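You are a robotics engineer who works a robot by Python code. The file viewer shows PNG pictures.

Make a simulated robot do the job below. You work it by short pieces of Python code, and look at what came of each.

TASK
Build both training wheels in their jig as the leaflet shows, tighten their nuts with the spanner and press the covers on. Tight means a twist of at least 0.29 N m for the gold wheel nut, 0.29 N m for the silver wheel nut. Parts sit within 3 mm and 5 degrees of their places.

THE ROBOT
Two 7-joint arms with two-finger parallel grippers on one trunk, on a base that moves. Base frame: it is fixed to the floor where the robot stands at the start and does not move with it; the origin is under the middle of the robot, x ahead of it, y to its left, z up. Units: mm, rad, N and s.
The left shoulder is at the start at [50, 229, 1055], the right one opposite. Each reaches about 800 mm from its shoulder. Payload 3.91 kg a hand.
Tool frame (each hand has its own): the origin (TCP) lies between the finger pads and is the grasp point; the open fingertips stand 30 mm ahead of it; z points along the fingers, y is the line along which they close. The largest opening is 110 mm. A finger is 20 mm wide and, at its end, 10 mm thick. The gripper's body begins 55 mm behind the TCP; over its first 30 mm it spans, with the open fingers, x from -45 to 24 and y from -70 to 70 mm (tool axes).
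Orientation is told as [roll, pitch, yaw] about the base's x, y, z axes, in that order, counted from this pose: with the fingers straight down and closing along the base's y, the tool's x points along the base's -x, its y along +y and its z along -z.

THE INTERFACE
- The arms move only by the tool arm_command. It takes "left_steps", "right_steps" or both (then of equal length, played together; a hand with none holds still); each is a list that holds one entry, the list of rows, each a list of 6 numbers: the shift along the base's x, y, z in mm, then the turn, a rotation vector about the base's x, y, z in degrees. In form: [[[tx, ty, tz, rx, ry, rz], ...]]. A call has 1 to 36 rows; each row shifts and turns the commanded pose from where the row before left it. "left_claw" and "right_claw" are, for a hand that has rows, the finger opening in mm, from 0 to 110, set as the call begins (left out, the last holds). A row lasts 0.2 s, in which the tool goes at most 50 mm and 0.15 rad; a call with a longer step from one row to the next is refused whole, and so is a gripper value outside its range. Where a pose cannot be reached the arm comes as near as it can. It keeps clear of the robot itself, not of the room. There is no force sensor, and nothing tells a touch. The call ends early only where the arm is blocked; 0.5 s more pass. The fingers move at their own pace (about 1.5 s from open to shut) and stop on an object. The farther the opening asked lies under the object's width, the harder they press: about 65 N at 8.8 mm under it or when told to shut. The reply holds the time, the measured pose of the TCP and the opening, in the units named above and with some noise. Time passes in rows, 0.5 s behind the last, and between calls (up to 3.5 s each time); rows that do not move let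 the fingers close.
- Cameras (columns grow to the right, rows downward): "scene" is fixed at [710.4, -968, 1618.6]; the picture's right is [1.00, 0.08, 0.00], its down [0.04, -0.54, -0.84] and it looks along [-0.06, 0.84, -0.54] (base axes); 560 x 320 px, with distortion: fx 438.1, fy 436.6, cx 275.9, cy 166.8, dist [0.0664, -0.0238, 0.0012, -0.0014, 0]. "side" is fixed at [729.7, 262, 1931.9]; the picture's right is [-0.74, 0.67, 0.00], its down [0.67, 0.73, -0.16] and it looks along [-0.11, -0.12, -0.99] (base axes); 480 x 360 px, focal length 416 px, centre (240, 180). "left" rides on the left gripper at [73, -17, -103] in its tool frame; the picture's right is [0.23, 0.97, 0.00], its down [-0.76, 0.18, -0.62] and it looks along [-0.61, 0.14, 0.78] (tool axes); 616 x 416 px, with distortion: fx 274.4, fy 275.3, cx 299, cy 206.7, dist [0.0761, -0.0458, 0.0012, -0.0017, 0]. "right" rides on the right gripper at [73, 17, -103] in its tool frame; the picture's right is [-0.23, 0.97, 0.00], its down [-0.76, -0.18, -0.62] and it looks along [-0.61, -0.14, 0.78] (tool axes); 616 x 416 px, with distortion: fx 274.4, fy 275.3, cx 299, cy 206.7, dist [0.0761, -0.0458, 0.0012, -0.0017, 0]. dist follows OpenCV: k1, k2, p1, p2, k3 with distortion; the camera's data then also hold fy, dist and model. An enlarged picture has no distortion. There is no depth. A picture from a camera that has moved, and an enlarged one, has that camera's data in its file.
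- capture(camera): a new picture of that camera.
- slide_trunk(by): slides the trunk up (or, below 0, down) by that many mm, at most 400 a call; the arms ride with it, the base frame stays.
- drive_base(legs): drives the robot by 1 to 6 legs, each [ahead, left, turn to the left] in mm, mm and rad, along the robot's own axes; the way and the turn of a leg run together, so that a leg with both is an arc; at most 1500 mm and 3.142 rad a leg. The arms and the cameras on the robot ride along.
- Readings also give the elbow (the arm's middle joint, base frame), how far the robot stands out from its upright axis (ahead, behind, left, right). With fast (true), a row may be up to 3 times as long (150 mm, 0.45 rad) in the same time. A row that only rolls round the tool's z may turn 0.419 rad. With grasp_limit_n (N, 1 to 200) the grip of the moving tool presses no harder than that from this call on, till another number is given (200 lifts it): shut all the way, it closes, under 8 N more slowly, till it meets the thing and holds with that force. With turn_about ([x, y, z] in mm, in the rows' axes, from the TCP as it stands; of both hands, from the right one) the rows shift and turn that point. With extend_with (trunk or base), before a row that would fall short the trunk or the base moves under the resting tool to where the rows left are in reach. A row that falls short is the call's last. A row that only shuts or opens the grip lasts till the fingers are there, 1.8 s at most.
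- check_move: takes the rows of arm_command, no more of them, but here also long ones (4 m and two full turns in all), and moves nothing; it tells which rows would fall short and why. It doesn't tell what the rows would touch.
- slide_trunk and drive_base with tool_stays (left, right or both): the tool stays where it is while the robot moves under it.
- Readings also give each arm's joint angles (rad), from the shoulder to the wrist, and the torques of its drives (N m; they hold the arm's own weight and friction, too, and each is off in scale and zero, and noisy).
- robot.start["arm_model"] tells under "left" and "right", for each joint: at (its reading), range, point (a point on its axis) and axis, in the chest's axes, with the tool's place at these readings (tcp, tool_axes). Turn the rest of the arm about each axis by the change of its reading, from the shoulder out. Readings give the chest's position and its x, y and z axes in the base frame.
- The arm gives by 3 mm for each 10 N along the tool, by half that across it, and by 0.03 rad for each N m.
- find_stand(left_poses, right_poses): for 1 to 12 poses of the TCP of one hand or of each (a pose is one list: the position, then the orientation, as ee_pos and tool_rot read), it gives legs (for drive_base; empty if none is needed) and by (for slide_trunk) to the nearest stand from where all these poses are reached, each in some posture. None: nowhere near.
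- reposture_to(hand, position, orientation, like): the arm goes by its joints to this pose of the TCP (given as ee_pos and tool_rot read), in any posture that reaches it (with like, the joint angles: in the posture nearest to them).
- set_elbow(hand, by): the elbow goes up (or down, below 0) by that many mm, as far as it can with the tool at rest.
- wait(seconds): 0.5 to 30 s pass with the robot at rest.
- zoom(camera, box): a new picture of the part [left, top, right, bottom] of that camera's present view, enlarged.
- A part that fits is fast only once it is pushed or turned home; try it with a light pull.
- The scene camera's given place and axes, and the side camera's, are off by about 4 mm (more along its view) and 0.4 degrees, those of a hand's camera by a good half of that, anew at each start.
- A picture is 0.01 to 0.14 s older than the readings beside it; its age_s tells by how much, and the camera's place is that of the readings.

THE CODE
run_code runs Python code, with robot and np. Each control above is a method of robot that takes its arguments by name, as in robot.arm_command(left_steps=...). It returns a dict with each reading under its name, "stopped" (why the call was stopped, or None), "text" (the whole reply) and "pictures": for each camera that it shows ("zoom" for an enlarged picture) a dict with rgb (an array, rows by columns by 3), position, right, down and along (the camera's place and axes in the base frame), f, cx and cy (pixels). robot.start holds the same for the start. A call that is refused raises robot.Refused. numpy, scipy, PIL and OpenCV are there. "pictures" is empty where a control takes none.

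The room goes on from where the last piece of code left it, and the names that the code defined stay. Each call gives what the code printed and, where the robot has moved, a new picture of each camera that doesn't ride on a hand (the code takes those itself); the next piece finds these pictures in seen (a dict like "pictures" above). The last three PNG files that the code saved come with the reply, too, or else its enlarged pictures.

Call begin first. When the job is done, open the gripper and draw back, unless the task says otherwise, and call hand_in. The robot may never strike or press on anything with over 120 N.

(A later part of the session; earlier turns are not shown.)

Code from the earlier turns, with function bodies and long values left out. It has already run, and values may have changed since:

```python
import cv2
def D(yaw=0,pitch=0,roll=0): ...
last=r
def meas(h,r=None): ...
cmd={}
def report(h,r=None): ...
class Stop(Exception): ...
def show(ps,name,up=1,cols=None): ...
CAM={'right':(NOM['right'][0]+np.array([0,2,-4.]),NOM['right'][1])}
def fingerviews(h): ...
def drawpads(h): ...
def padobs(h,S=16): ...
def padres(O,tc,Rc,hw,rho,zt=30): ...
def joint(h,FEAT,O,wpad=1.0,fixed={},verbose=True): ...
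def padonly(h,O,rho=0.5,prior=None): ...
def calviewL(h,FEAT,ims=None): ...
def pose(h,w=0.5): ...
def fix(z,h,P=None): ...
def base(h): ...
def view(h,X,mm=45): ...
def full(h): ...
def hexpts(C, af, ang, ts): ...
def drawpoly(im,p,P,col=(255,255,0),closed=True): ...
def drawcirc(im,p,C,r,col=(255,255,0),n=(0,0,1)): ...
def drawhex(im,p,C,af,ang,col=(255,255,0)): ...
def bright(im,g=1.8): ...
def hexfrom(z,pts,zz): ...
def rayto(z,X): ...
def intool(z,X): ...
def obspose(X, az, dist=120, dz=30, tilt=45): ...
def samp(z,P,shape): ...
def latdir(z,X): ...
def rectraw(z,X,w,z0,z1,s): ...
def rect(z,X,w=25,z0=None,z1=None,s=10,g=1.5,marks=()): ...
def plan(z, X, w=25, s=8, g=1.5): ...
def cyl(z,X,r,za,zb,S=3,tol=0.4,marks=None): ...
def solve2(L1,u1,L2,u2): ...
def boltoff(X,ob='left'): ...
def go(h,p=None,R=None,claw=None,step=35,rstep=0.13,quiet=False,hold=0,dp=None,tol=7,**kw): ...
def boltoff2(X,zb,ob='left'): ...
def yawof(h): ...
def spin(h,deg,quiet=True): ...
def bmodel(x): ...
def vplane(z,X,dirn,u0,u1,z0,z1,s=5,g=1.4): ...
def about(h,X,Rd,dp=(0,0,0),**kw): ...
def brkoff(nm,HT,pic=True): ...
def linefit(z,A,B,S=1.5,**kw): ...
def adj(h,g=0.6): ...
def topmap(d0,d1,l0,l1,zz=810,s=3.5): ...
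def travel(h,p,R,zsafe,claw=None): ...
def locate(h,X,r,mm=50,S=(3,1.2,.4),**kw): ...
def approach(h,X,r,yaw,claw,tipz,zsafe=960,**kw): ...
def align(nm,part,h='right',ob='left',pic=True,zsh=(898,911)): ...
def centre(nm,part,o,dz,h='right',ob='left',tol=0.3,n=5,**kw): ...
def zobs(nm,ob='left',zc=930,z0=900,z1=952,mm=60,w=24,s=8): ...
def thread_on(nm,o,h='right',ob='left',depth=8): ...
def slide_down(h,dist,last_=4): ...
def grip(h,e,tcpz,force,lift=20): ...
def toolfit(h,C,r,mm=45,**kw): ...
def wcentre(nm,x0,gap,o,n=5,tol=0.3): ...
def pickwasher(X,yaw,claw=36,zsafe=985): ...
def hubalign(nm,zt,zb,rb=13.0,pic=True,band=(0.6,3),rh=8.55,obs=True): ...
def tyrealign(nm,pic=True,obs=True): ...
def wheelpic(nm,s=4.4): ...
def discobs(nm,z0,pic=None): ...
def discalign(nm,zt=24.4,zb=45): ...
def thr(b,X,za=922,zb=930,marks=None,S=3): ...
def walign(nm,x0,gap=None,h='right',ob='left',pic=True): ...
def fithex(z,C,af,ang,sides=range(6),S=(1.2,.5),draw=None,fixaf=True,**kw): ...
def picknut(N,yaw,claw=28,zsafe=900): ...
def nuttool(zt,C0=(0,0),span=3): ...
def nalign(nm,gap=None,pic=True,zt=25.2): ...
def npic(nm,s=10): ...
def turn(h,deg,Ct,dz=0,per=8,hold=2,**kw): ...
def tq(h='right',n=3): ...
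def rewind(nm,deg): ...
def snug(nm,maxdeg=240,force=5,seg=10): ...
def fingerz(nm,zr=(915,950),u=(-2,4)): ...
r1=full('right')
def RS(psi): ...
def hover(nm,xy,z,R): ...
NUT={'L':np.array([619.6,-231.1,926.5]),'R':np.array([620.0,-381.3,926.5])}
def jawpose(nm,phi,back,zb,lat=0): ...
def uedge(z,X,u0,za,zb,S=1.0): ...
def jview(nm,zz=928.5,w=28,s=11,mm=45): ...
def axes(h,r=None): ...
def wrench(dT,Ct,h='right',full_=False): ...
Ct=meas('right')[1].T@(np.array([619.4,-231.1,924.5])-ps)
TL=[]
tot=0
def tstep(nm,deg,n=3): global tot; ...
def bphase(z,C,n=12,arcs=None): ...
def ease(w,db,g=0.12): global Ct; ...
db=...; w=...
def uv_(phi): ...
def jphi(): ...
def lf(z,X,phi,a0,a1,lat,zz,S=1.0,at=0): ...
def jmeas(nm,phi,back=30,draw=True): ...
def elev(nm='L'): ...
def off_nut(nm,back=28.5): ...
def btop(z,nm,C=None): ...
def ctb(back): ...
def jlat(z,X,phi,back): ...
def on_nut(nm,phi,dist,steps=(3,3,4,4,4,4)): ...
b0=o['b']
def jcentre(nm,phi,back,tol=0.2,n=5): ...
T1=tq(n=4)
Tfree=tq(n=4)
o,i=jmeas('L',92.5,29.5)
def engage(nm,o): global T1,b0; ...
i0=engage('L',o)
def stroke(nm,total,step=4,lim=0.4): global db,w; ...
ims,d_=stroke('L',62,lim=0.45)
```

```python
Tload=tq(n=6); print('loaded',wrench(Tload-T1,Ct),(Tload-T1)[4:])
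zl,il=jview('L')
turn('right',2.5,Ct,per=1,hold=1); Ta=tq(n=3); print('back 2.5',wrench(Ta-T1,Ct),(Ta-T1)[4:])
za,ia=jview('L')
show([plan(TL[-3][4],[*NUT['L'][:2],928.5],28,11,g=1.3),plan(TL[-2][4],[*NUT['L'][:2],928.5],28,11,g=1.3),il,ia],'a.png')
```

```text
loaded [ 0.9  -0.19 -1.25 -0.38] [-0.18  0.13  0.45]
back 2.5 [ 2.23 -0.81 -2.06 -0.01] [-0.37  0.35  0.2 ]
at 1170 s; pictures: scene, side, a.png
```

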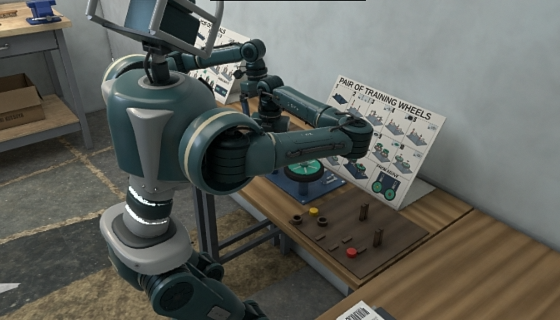

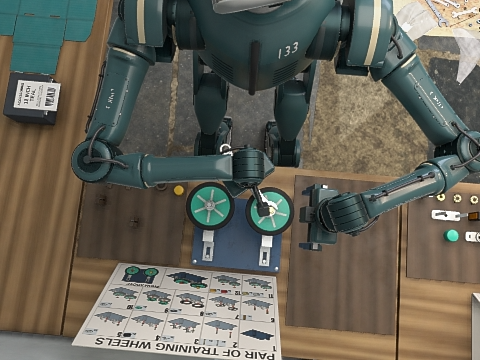

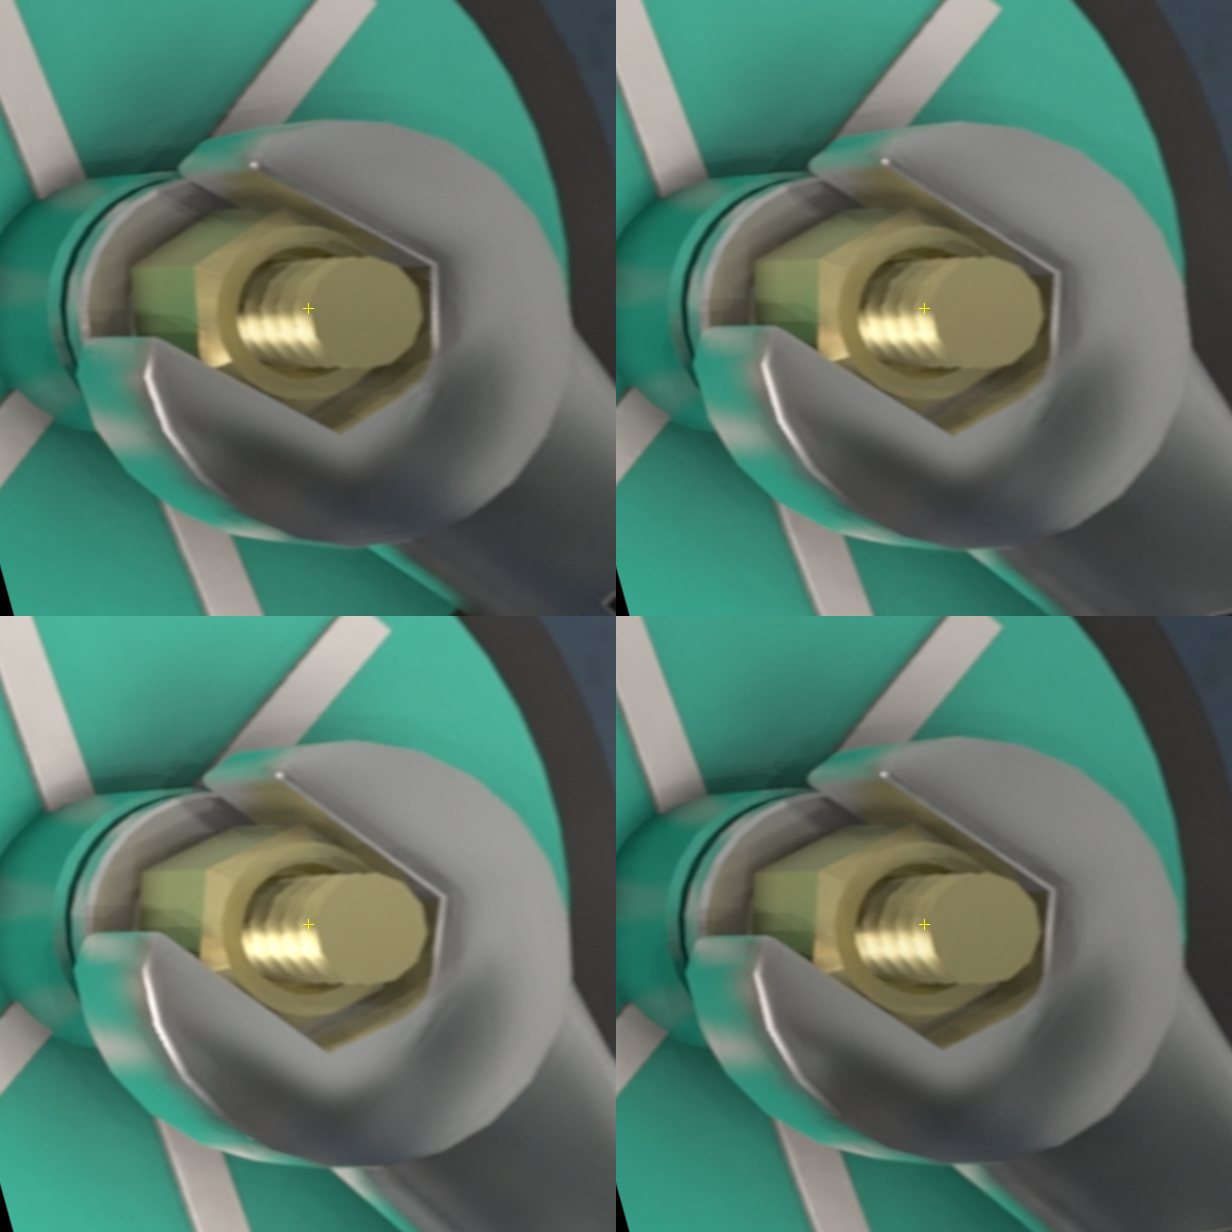

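```python
def series(n=8):
    S=[wrench(np.array(robot.wait(seconds=0.5)['right_joint torques'])-T1,Ct) for k in range(n)]
    S=np.array(S); return S
go('right',dp=[-0.3,0.1,0],quiet=True)
turn('right',-2.5,Ct,per=1.5,hold=1)
for k in range(4):
    turn('right',-2,Ct,per=1,hold=1); tot-=2
    S=series(10); z,i=jview('L'); b=btop(z,'L',b0['C'])
    print(tot,'Mz',S[:,3],'F',S[-4:,:3].mean(0),'bolt',(b['C']-b0['C'])[:2],last['right_gripper_width'])
    if -S[-4:,3].mean()>0.5: break
show([il,i],'a.png')
```

```text
-164 Mz [-1.   -0.85 -0.76 -0.58 -0.54 -0.49 -0.41 -0.42 -0.42 -0.43] F [1.11 0.78 0.04] bolt [ 0.09 -0.36] 16.9
-166 Mz [-1.25 -1.03 -0.94 -0.89 -0.82 -0.71 -0.69 -0.66 -0.63 -0.61] F [-0.85  2.33 -1.59] bolt [ 0.01 -0.37] 17.1
at 1183 s; pictures: scene, side, a.png
```

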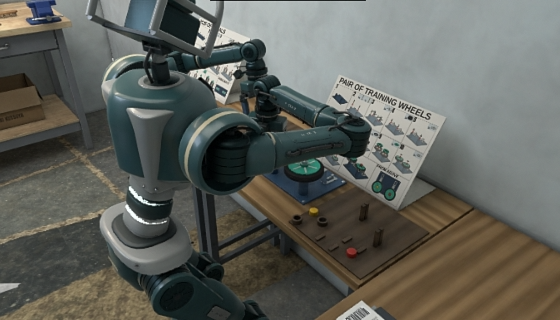

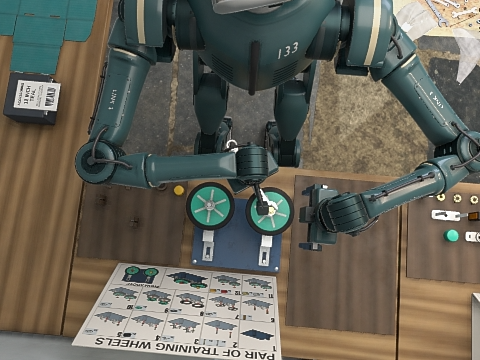

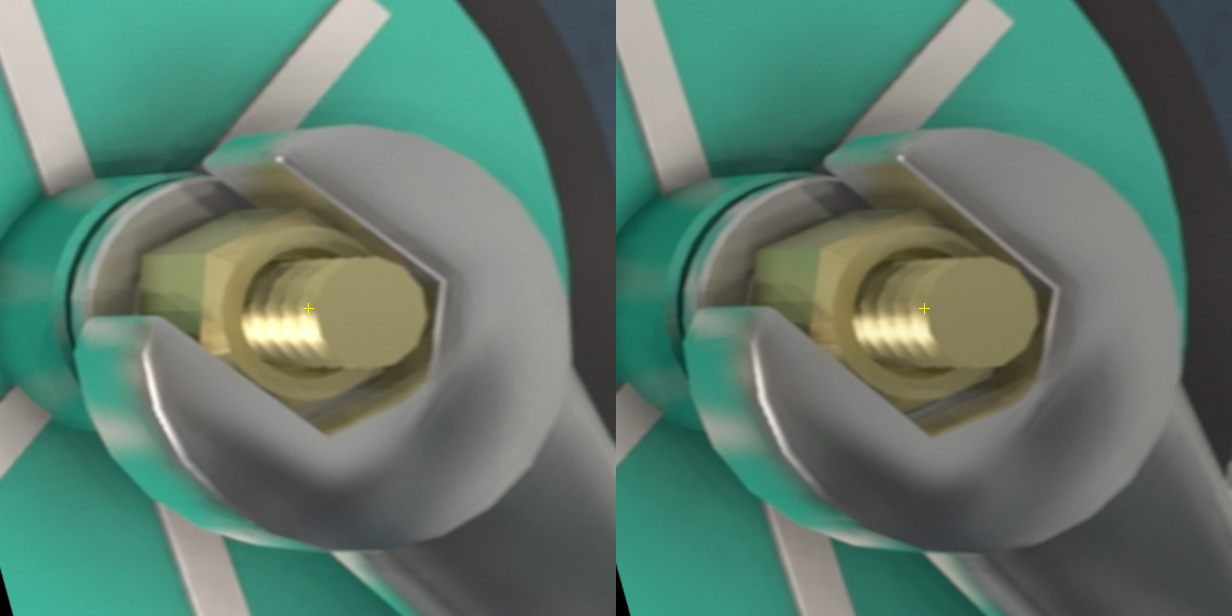

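```python
robot.wait(seconds=6); S=series(6); print(S[:,3],S.mean(0))
z2,i2=jview('L'); print(bphase(z2,b0['C']),bphase(o['z'],b0['C']))
turn('right',2,Ct,per=1,hold=1); S=series(3); print('back 2',S.mean(0))
z3,i3=jview('L')
show([i2,i3],'a.png'); r2=full('right'); show([r1,r2],'b.png')
```

```text
[-0.65 -0.57 -0.62 -0.64 -0.64 -0.65] [-0.82  1.52 -1.53 -0.63]
(np.float64(-9.3), np.float64(0.057)) (np.float64(-4.4), np.float64(0.054))
back 2 [ 1.86 -0.85 -1.87 -0.02]
at 1194 s; pictures: scene, side, a.png, b.png
```

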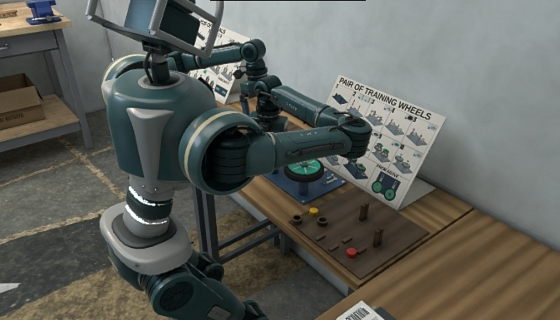

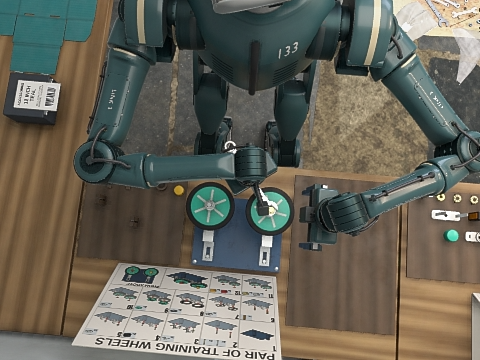

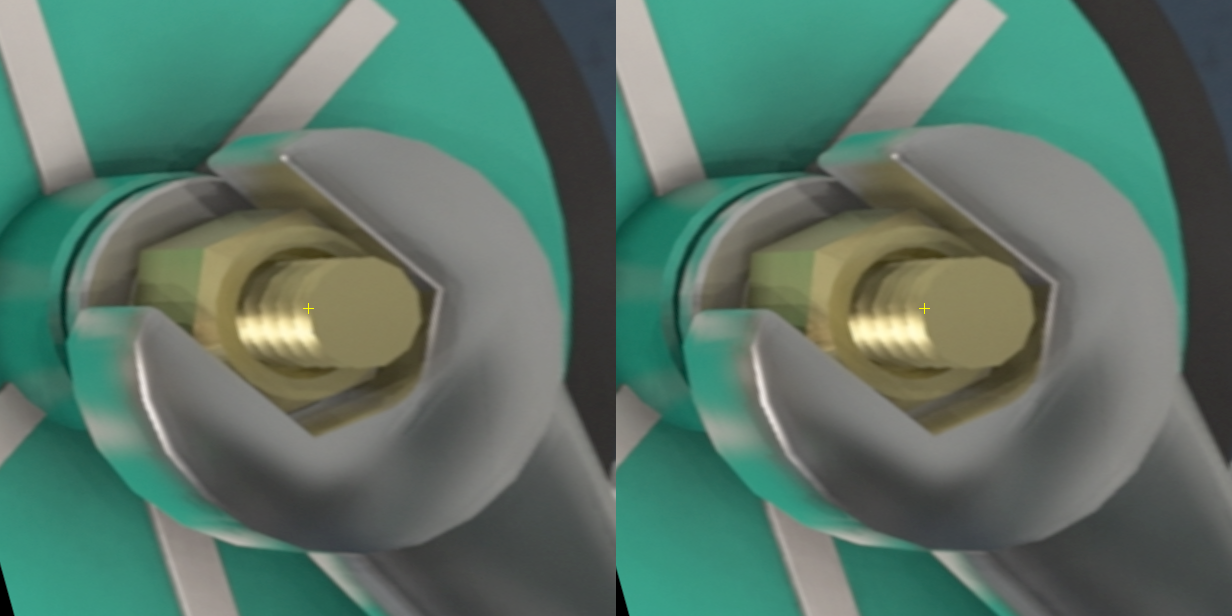

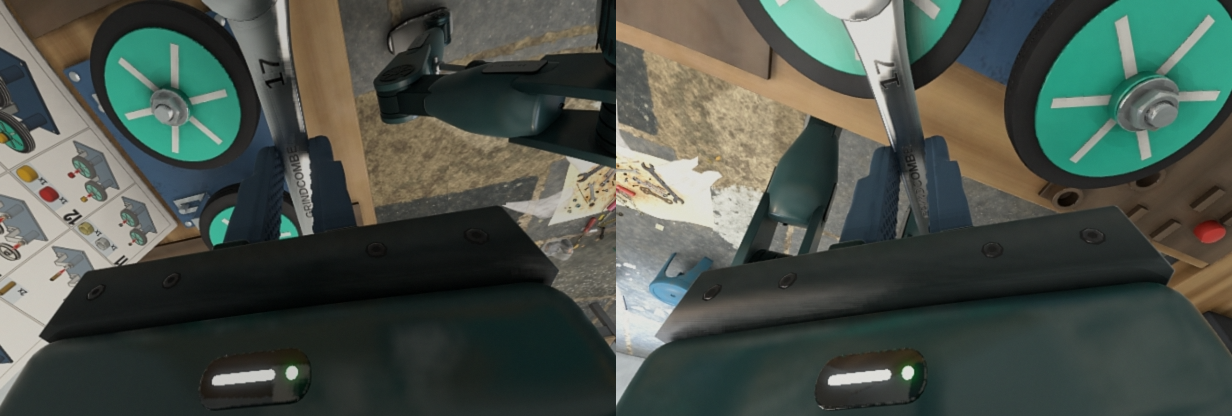

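```python
def off_nut(nm,back=28.5,deg=1.7):
    if deg: turn('right',deg,Ct,per=1,hold=1)
    u,v=uv_(jphi()); ims=[]
    for d_ in (3,4,5,5,back-17):
        go('right',dp=-d_*u,step=2,hold=1,quiet=True)
        z,i=jview(nm); b=btop(z,nm,b0['C']); ims.append(i); w=wrench(np.array(last['right_joint torques'])-T1,Ct); e=b['C']-b0['C']
        print('out',e[:2],b['inl'],w)
        if np.linalg.norm(e)>2.2: show([i],'a.png'); raise Stop('bolt dragged')
    return ims
go('right',dp=[-0.3,0.15,0],quiet=True)
ims=off_nut('L',deg=0.6)
zLt=view('left',[*NUT['L'][:2],926],45); print(bphase(zLt,b0['C']))
show([ims[1],ims[-1]],'a.png')
```

```text
out [-0.07 -2.15] 0.85 [-2.85 -3.99  0.44 -0.11]
out [-0.23 -3.07] 0.86 [-4.09 -5.38  1.06 -0.1 ]
Traceback (most recent call last):
  File "code156", line 12, in <module>
    ims=off_nut('L',deg=0.6)
  File "code156", line 9, in off_nut
    if np.linalg.norm(e)>2.2: show([i],'a.png'); raise Stop('bolt dragged')
                                                 ^^^^^^^^^^^^^^^^^^^^^^^^^^
Stop: bolt dragged
at 1196 s; pictures: scene, side, a.png
```

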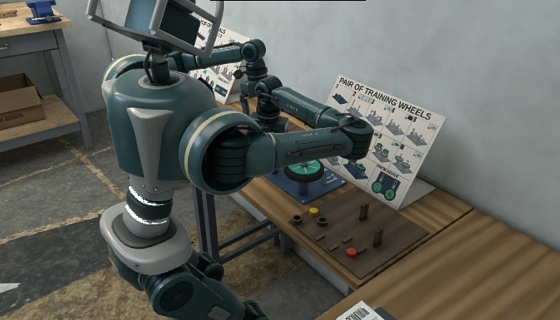

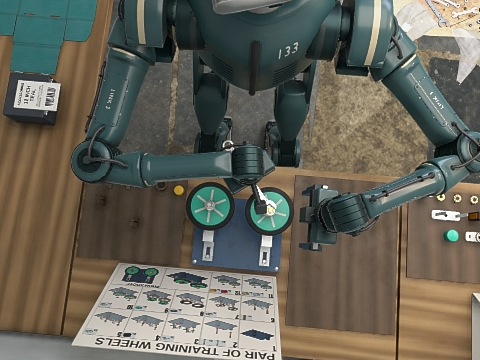

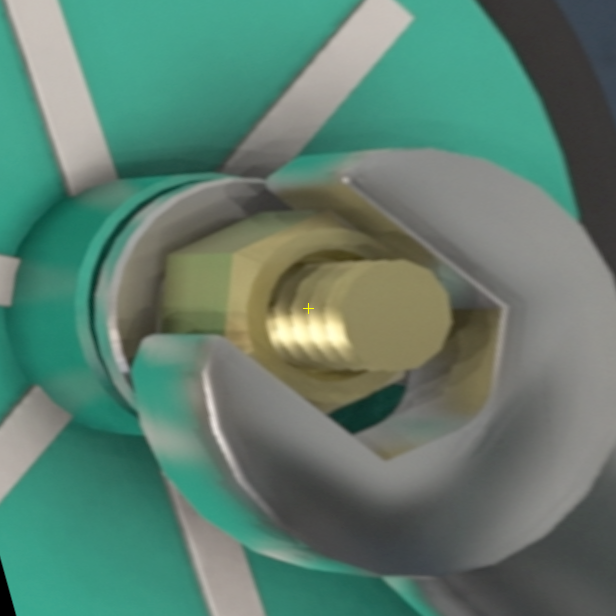

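```python
u,v=uv_(jphi())
for k in range(2):
    go('right',dp=2*u,step=1,hold=1,quiet=True)
    z,i=jview('L'); b=btop(z,'L',b0['C']+[0,-1,0]); w=wrench(tq(n=2)-T1,Ct); print((b['C']-b0['C'])[:2],b['inl'],w)
print('jphi',jphi())
X=b['C']
for ph,la in ((jphi()+3,-8.5),(jphi()+3+60,-8.5)): print('nut',ph,np.array(lf(z,X,ph,-3.5,3.5,la,927)))
uu,vv=uv_(175); print('front edge',linefit(z,np.array([X[0],X[1],927])+8.5*uv_(85)[0]-3.5*uu,np.array([X[0],X[1],927])+8.5*uv_(85)[0]+3.5*uu,S=1))
print('jaw',np.array(lf(z,X,jphi(),-4,8,8.9,928.3,S=1.2)),np.array(lf(z,X,jphi(),-4,8,-8.9,928.3,S=1.2)))
show([plan(z,[X[0],X[1],927],22,20,g=1.3)],'a.png')
```

```text
[ 0.34 -2.1 ] 0.75 [ 0.31 -0.45 -2.58 -0.17]
[ 0.64 -1.1 ] 0.84 [ 0.93  2.34 -2.59 -0.32]
jphi 51.92643580894428
nut 54.92643580894428 [-7.86  4.78  0.42]
nut 114.92643580894428 [-8.58 -0.29  0.01]
front edge (np.float64(-0.16), np.float64(174.74), np.float64(0.007))
jaw [7.88 0.81 0.01] [-9.81  0.04  0.02]
at 1199 s; pictures: scene, side, a.png
```

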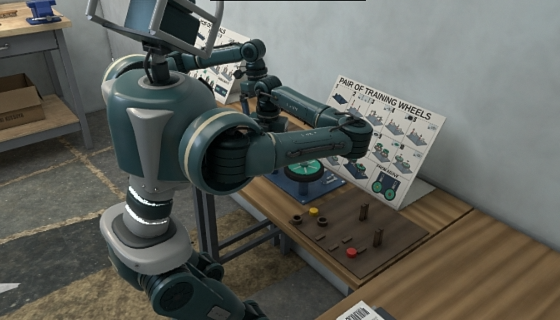

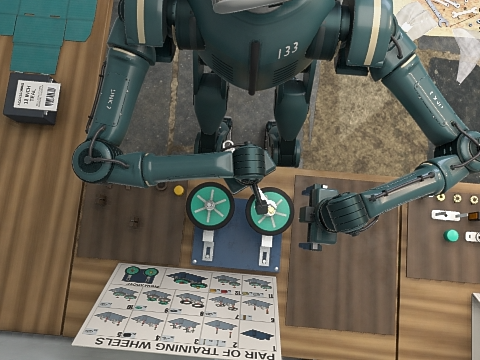

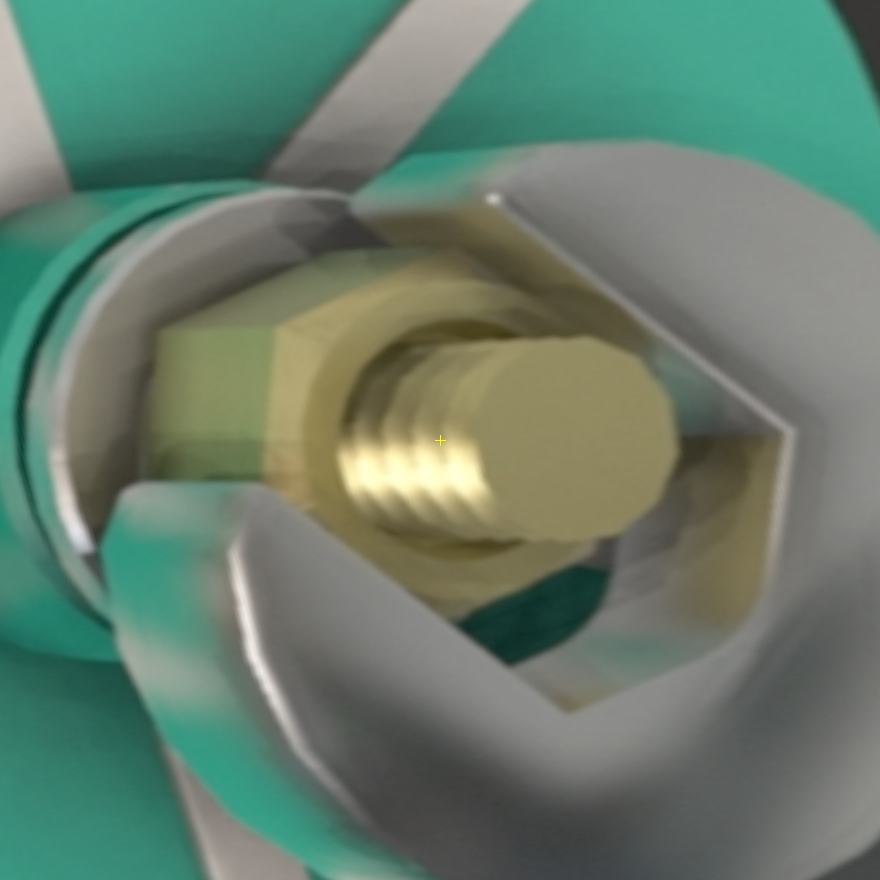

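```python
for k in range(2):
    turn('right',1.1,ctb(4.2),per=1,hold=1)
    z,i=jview('L'); b=btop(z,'L',b0['C']+[0,-.5,0]); w=wrench(tq(n=3)-T1,Ct); X=b['C']
    print((b['C']-b0['C'])[:2],b['inl'],w,'jphi',round(jphi(),2),'nut',114.9+lf(z,X,114.9,-3.5,3.5,-8.5,927)[1]-60,'jaw',jphi()+lf(z,X,jphi(),-4,6,-9.6,928.3,S=1.2)[1])
show([plan(z,[X[0],X[1],927],22,16,g=1.3)],'a.png')
```

```text
[ 0.74 -0.17] 0.86 [ 1.7  -1.35 -1.12  0.  ] jphi 53.03 nut 55.08000000000001 jaw 53.17999999999999
[ 0.76 -0.49] 0.87 [ 1.93 -0.83 -0.72 -0.02] jphi 54.13 nut 55.66 jaw 54.33
at 1202 s; pictures: scene, side, a.png
```

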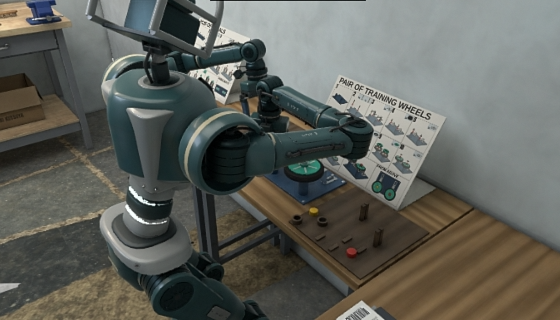

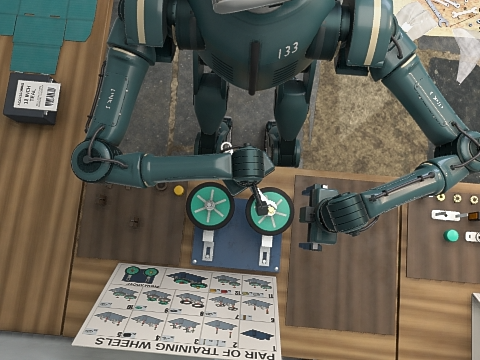

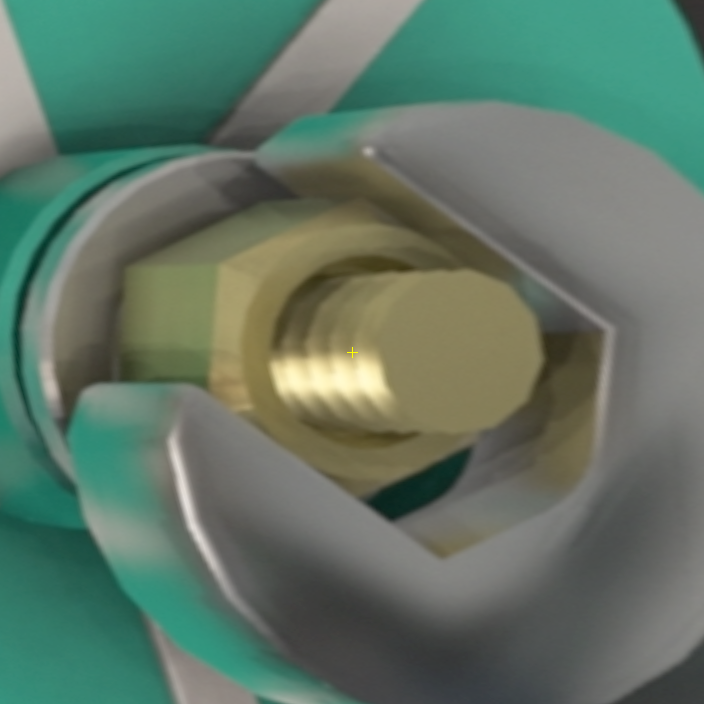

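```python
go('right',dp=[-0.6,0.5,0],quiet=True); turn('right',0.8,ctb(4.2),per=1,hold=1)
u,v=uv_(jphi()); ims=[]
for d_ in (0,2,3,4,5,10):
    if d_: go('right',dp=-d_*u,step=2,hold=1,quiet=True)
    z,i=jview('L'); b=btop(z,'L',b0['C']); ims.append(i); w=wrench(tq(n=2)-T1,Ct); e=b['C']-b0['C']; print('out',d_,e[:2],b['inl'],w)
    if np.linalg.norm(e)>1.5: break
print(bphase(z,b['C']),114.9+lf(z,b['C'],114.9,-3.5,3.5,-8.5,927)[1]-60)
show([ims[1],ims[-1]],'a.png')
```

```text
out 0 [ 0.72 -0.51] 0.88 [ 0.68  0.27 -1.52 -0.05]
out 2 [ 0.66 -0.31] 0.87 [ 0.11  0.62 -1.65  0.01]
out 3 [ 0.62 -0.18] 0.85 [ 0.42  0.85 -1.78 -0.  ]
out 4 [ 0.61 -0.01] 0.85 [ 0.41  0.42 -1.08  0.01]
out 5 [ 0.64 -0.08] 0.88 [ 0.48  0.5  -1.63  0.02]
out 10 [ 0.66 -0.16] 0.88 [ 0.42  0.42 -1.67  0.03]
(np.float64(-5.7), np.float64(0.049)) 57.03999999999999
at 1210 s; pictures: scene, side, a.png
```

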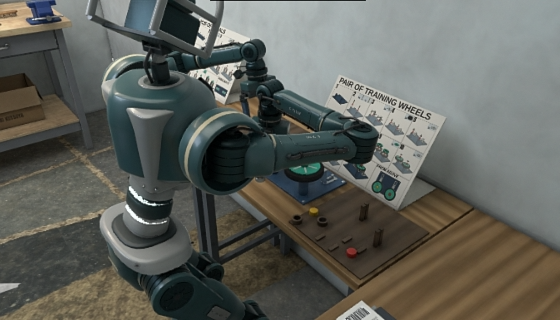

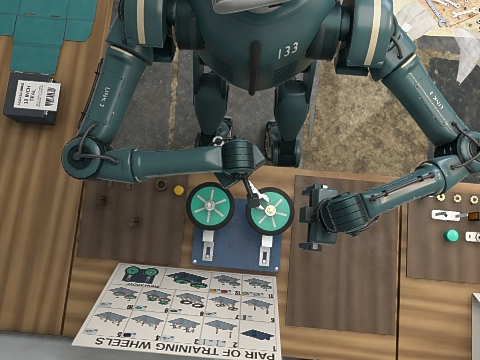

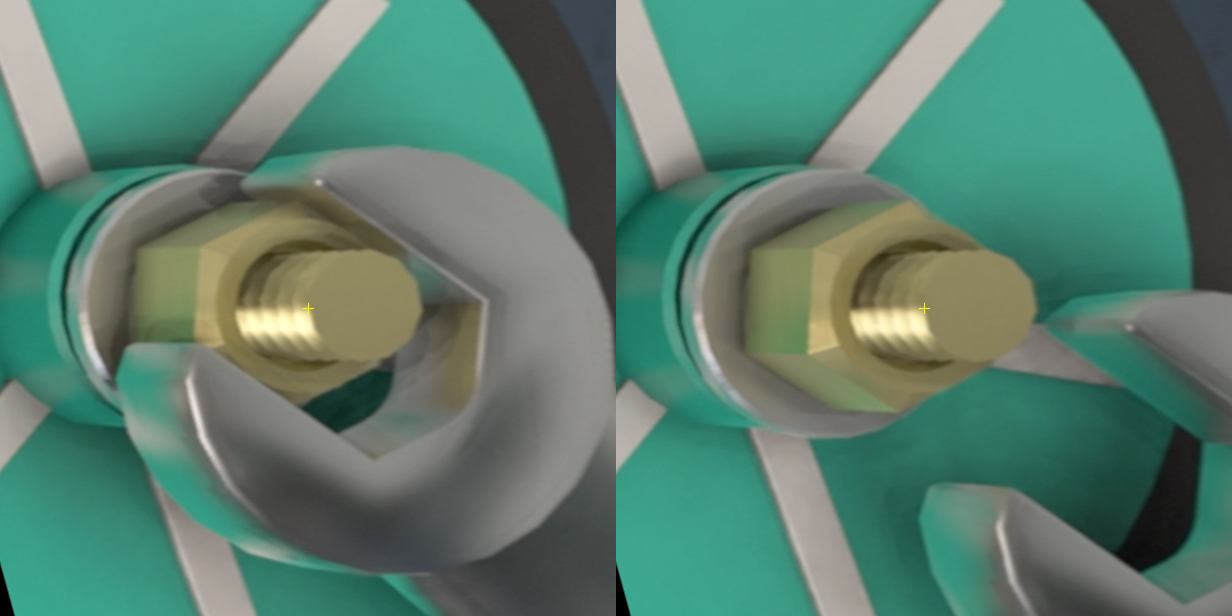

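```python
ZJ=cmd['right'][0][2]; print(ZJ, r1['tool'][0])
go('right',dp=[0,0,30],step=10,quiet=True)
def jtarget(nm,phi,back):
    R=RS(phi-180-15.8); p=np.array([*NUT[nm][:2],0])-R@Ct-back*uv_(phi)[0]; p[2]=ZJ; return p,R
p,R=jtarget('R',104.8,28.5)
go('right',p+[0,0,30],R,step=20,hold=1)
go('right',p+[0,0,14],step=6,hold=1,quiet=True)
def leftline(nm,phi,dist=172,zt=1000,pitch=-12):
    R=D(phi-180,pitch); cam=np.array([*NUT[nm][:2],0])+dist*uv_(phi)[0]; p=cam-R@CAM['left'][0]; p[2]=zt
    go('left',p,R,step=20,hold=2)
leftline('R',105.5)
z,i=jview('R'); b=btop(z,'R'); print(b,z['position'])
show([full('left'),i],'a.png')
```

```text
953.5999999999999 [ 530.33 -349.9  1010.2 ]
right t=1213.5 pos [ 631.41 -497.46  983.6 ] ypr [-91.13   0.    -1.89] err [ 0.51 -1.    0.  ] rerr [ 0.14 -0.11 -0.13] w 16.9 q [1.459, 0.866, -1.351, 1.969, -1.555, 1.738, -0.447] 
left t=1216.6 pos [ 616.4  -301.48 1001.2 ] ypr [-74.28 -11.86   0.29] err [ 0.3  -0.37  1.2 ] rerr [ 0.21 -0.23  0.28] w 109.2 q [1.388, 0.365, -1.251, 1.89, 1.44, -1.658, 0.175] 
{'C': array([ 620.08, -381.31,  932.9 ]), 'r': 4.9, 'inl': np.float64(0.91), 'rms': 0.052} [ 573.73 -216.05 1086.29]
at 1217 s; pictures: scene, side, a.png
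```

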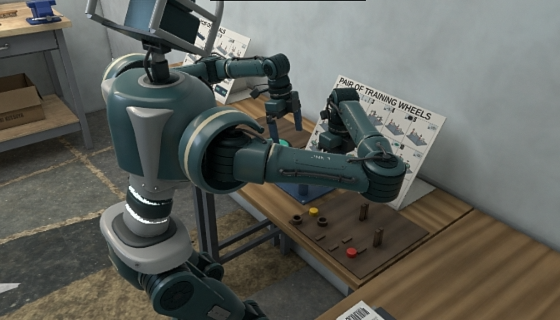

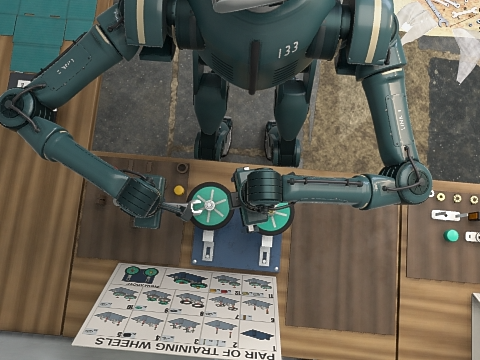

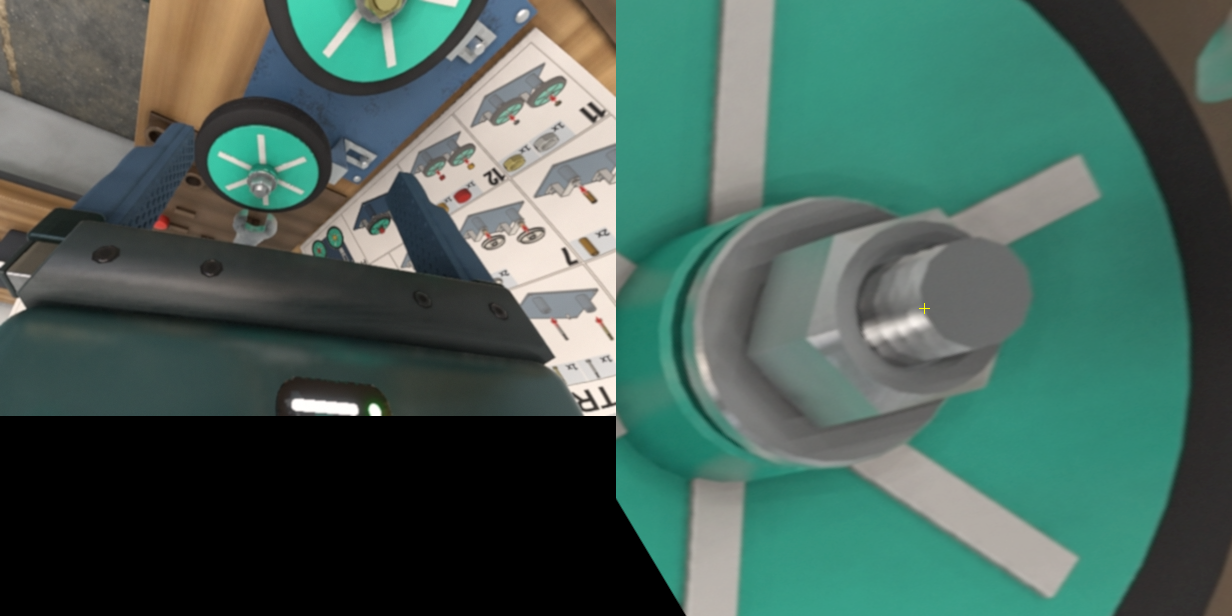

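```python
go('right',p+[0,0,0.3],step=4,hold=2)
o,i=jmeas('R',104.8,29.5); show([i],'a.png')
```

```text
right t=1217.9 pos [ 632.78 -496.27  951.6 ] ypr [-91.24  -0.11  -1.89] err [ 1.87  0.19 -2.3 ] rerr [ 0.03 -0.1  -0.25] w 16.9 q [1.412, 0.869, -1.396, 1.972, -1.616, 1.674, -0.449] 
bolt [ 620.08 -381.51  932.9 ] r 4.9 sides [ 8.48 -0.41  0.02] [-8.53 -0.27  0.01] corner [-0.05  0.67  0.02] 
 jaw [ 6.97 -1.14  0.  ] [-10.22   0.18   0.01]
{'mid': np.float64(-0.02), 'nutang': np.float64(104.65), 'jawang': np.float64(104.32), 'lat': np.float64(-1.6)} jphi 104.8
at 1218 s; pictures: scene, side, a.png
```

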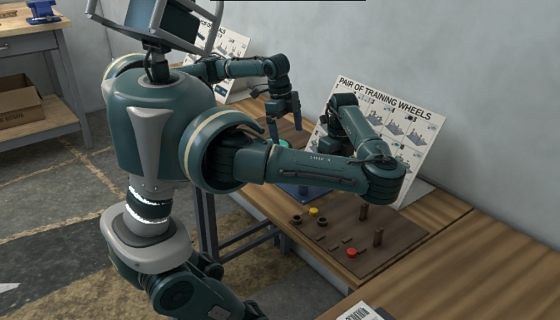

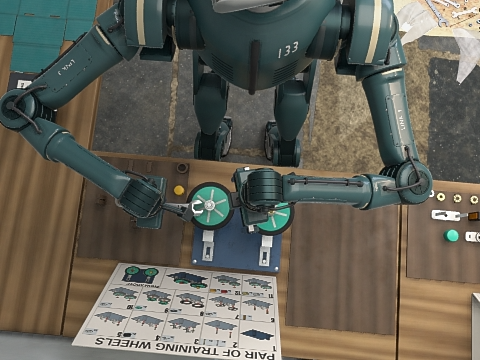

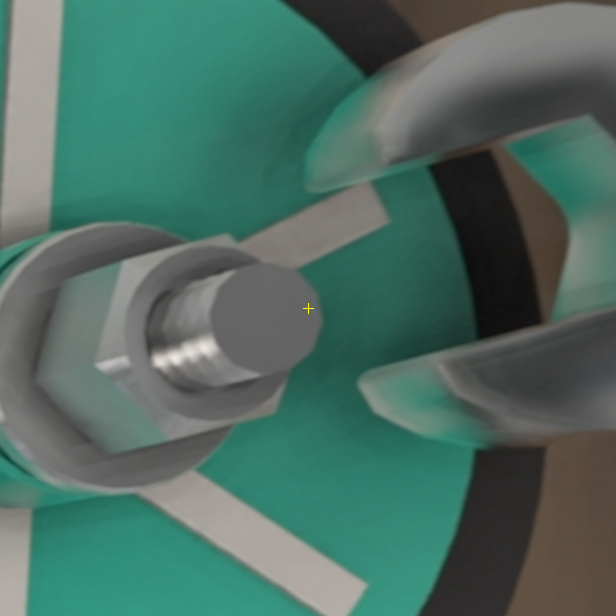

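```python
def pavg(h='right',n=4): return np.mean([meas(h,robot.wait(seconds=0.5))[0] for i in range(n)],0)
ps=pavg(); print(ps)
u,v=uv_(104.6)
go('right',dp=1.6*v+2*u+[0,0,953.7-ps[2]],step=2,hold=1,quiet=True); print(pavg())
o,i=jmeas('R',104.6,29.5); show([i],'a.png')
```

```text
[ 632.92 -496.26  951.8 ]
[ 630.03 -494.83  956.72]
bolt [ 619.97 -381.43  932.9 ] r 4.9 sides [ 8.48 -0.34  0.02] [-8.51 -0.03  0.  ] corner [-0.04 -2.45  0.02] 
 jaw [8.06 0.09 0.01] [-9.44 -0.6   0.04]
{'mid': np.float64(-0.02), 'nutang': np.float64(104.49), 'jawang': np.float64(104.34), 'lat': np.float64(-0.68)} jphi 104.8
at 1223 s; pictures: scene, side, a.png
```

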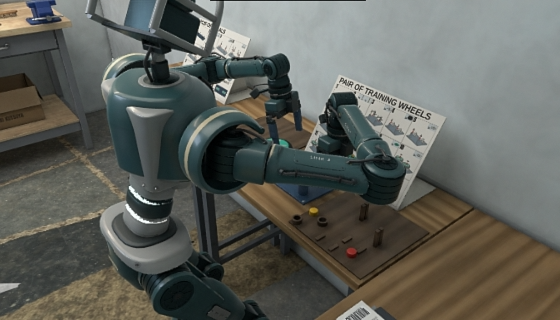

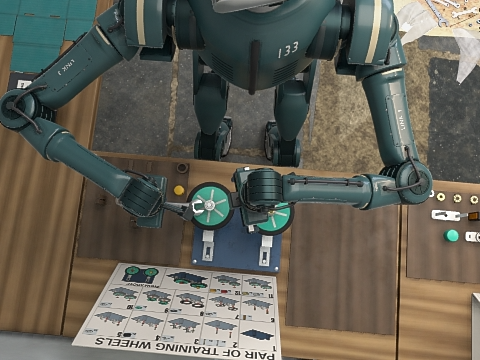

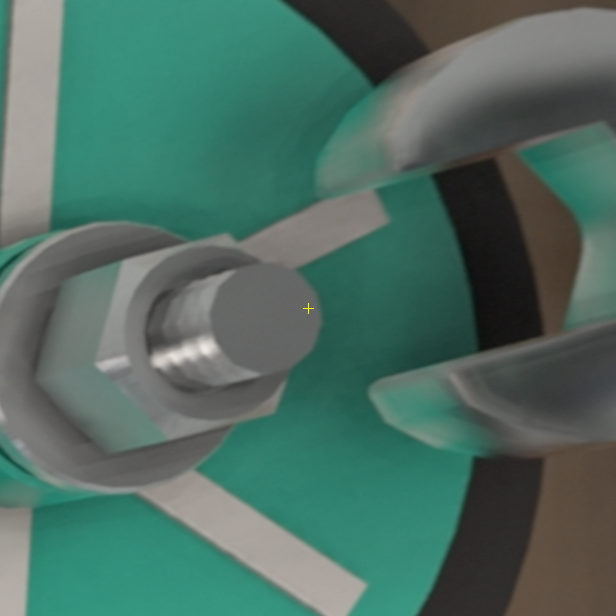

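```python
go('right',dp=0.7*v+2*u+[0,0,-1.5],step=1,hold=1,quiet=True); print(pavg(), cmd['right'][0])
o,i=jmeas('R',104.6,29.5); show([i],'a.png')
```

```text
[ 627.93 -494.53  954.8 ] [ 627.67 -493.17  954.3 ]
bolt [ 619.99 -381.43  932.9 ] r 4.9 sides [ 8.49 -0.32  0.02] [-8.5  -0.01  0.  ] corner [-0.01 -0.76  0.02] 
 jaw [8.88 0.02 0.  ] [-8.43  0.29  0.03]
{'mid': np.float64(-0.01), 'nutang': np.float64(104.59), 'jawang': np.float64(104.76), 'lat': np.float64(0.23)} jphi 104.8
at 1226 s; pictures: scene, side, a.png
```

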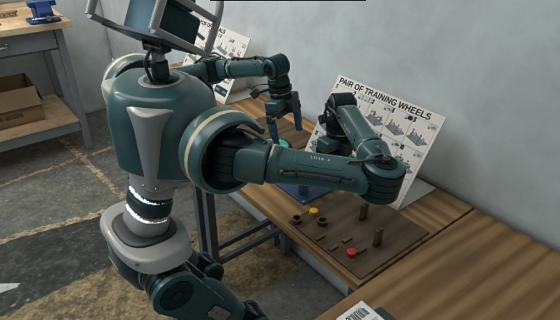

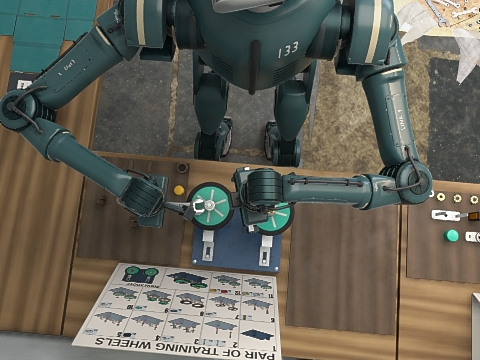

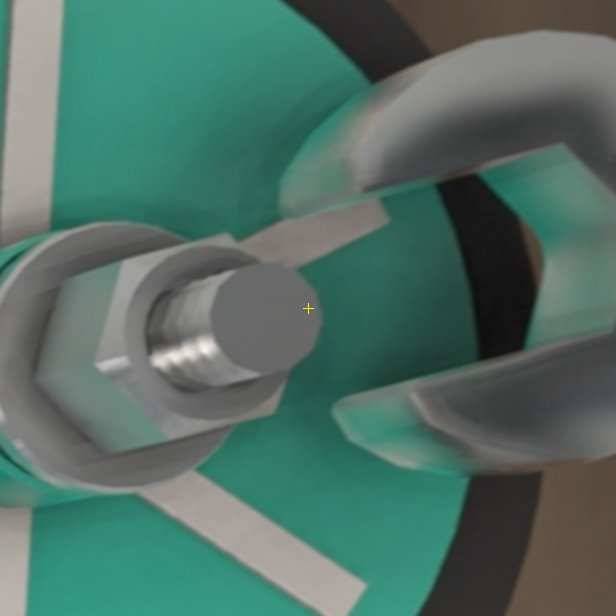

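```python
i0=engage('R',o); report('right'); show([i0],'a.png')
```

```text
lat -0.44 [ 8.58 -0.22  0.  ] [-9.47 -0.13  0.01]
lat -0.5 [ 8.54 -0.16  0.01] [-9.53 -0.01  0.01]
lat -0.12 [ 8.89 -0.21  0.  ] [-9.14  0.1   0.01]
in 3 [-0.57  3.28] 0.64 [-0.74  0.15 -0.08  0.05]
HALT
Traceback (most recent call last):
  File "code164", line 2, in <module>
    i0=engage('R',o); report('right'); show([i0],'a.png')
  File "code152", line 11, in engage
    if done<20.4: show([i,ims[-1]],'a.png'); raise Stop('not on')
                                             ^^^^^^^^^^^^^^^^^^^^
Stop: not on
at 1230 s; pictures: scene, side, a.png
```

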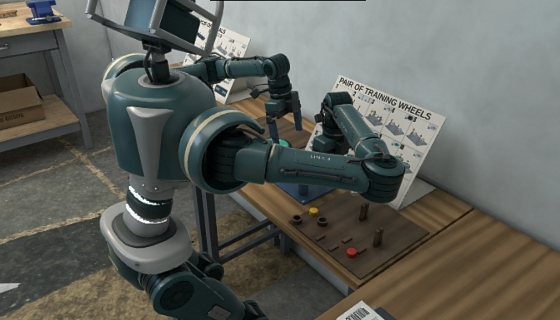

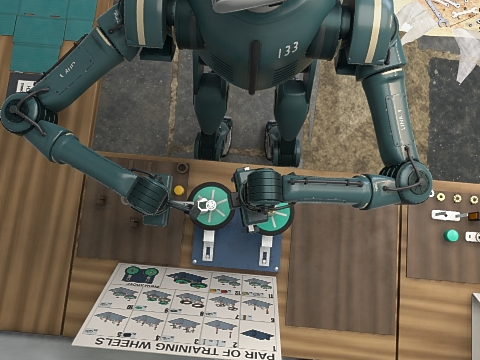

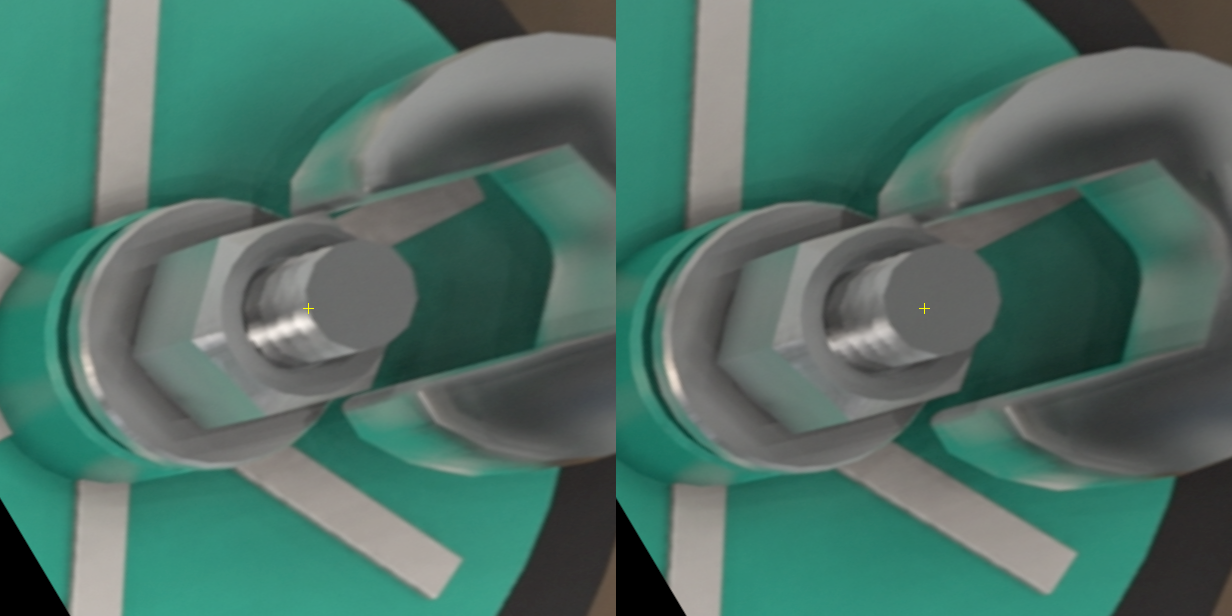

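```python
go('right',dp=-6*u,step=1.5,hold=1,quiet=True)
z,i=jview('R'); b=btop(z,'R',b0['C']); print(b['C']-b0['C'],b['inl'])
LEFT_R=(cmd['left'][0].copy(),cmd['left'][1].copy())
go('left',[660,-150,1010],D(-90,-25),step=25,quiet=True)
go('left',[700,-110,950],D(-100,-45),step=20,hold=2,quiet=True)
zs=view('left',[621,-390,926],50)
show([i,rect(zs,[620.0,-381.3,925],25,908,942,s=18,g=1.3)],'a.png'); print(zs['position'])
```

```text
[-0.11 -0.04  0.  ] 0.91
[703.31  15.81 971.45]
at 1235 s; pictures: scene, side, a.png
```

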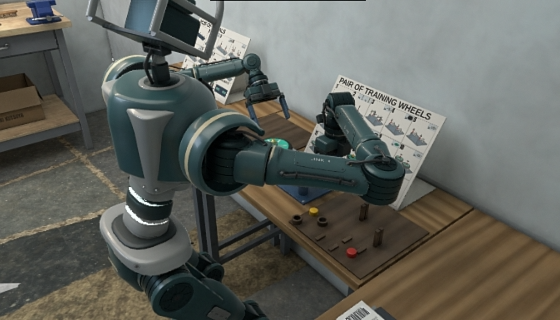

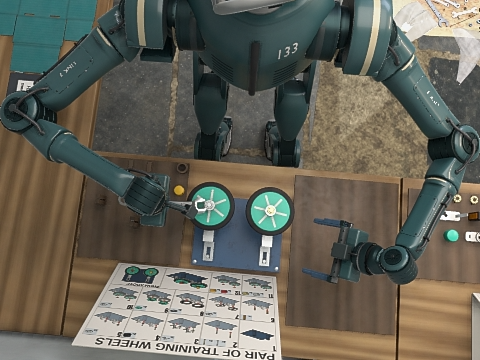

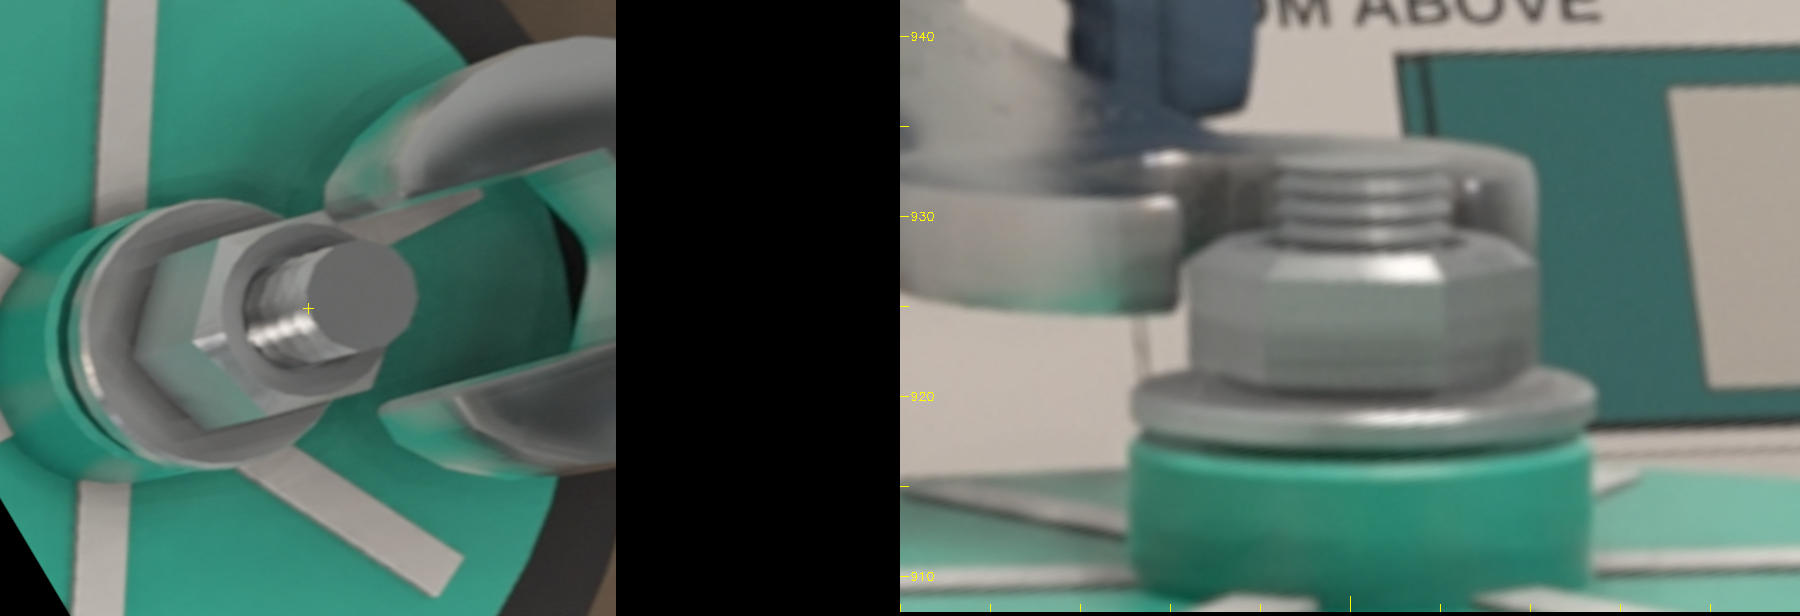

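```python
go('right',dp=[0,0,-1.7],step=1,hold=1,quiet=True)
zs2=view('left',[621,-390,926],50); print(pavg(),cmd['right'][0])
go('left',[660,-150,1010],D(-90,-25),step=25,quiet=True)
go('left',*LEFT_R,step=20,hold=2,quiet=True)
def aplan(z,X,phi,zz,a0=-30,a1=16,w=13,s=24,lines=(8.5,-8.5)):
    u,v=uv_(phi); A=a1-(np.arange(int((a1-a0)*s))+.5)/s; B=-w+(np.arange(int(2*w*s))+.5)/s; AA,BB=np.meshgrid(A,B)
    P=np.array([X[0],X[1],zz])+AA.reshape(-1,1)*u+BB.reshape(-1,1)*v; im=np.ascontiguousarray(bright(samp(z,P,AA.shape),1.4))
    for L_ in lines:
        y=int((L_+w)*s)
        for x in range(0,im.shape[1],24): cv2.line(im,(x,y),(x+4,y),(255,0,0),1)
    return im
z,i=jview('R'); b=btop(z,'R',b0['C']); print(b['C'],jlat(z,b['C'],104.6,23))
show([aplan(z,b['C'],104.6,927)],'a.png'); show([rect(zs2,[620.0,-381.3,925],25,908,942,s=14,g=1.3)],'b.png')
```

```text
[ 625.67 -489.19  953.6 ] [ 625.73 -488.51  952.6 ]
[ 619.67 -381.57  932.9 ] (array([8.49, 3.08, 0.05]), array([-7.8 , -0.46,  0.01]))
at 1241 s; pictures: scene, side, a.png, b.png
```

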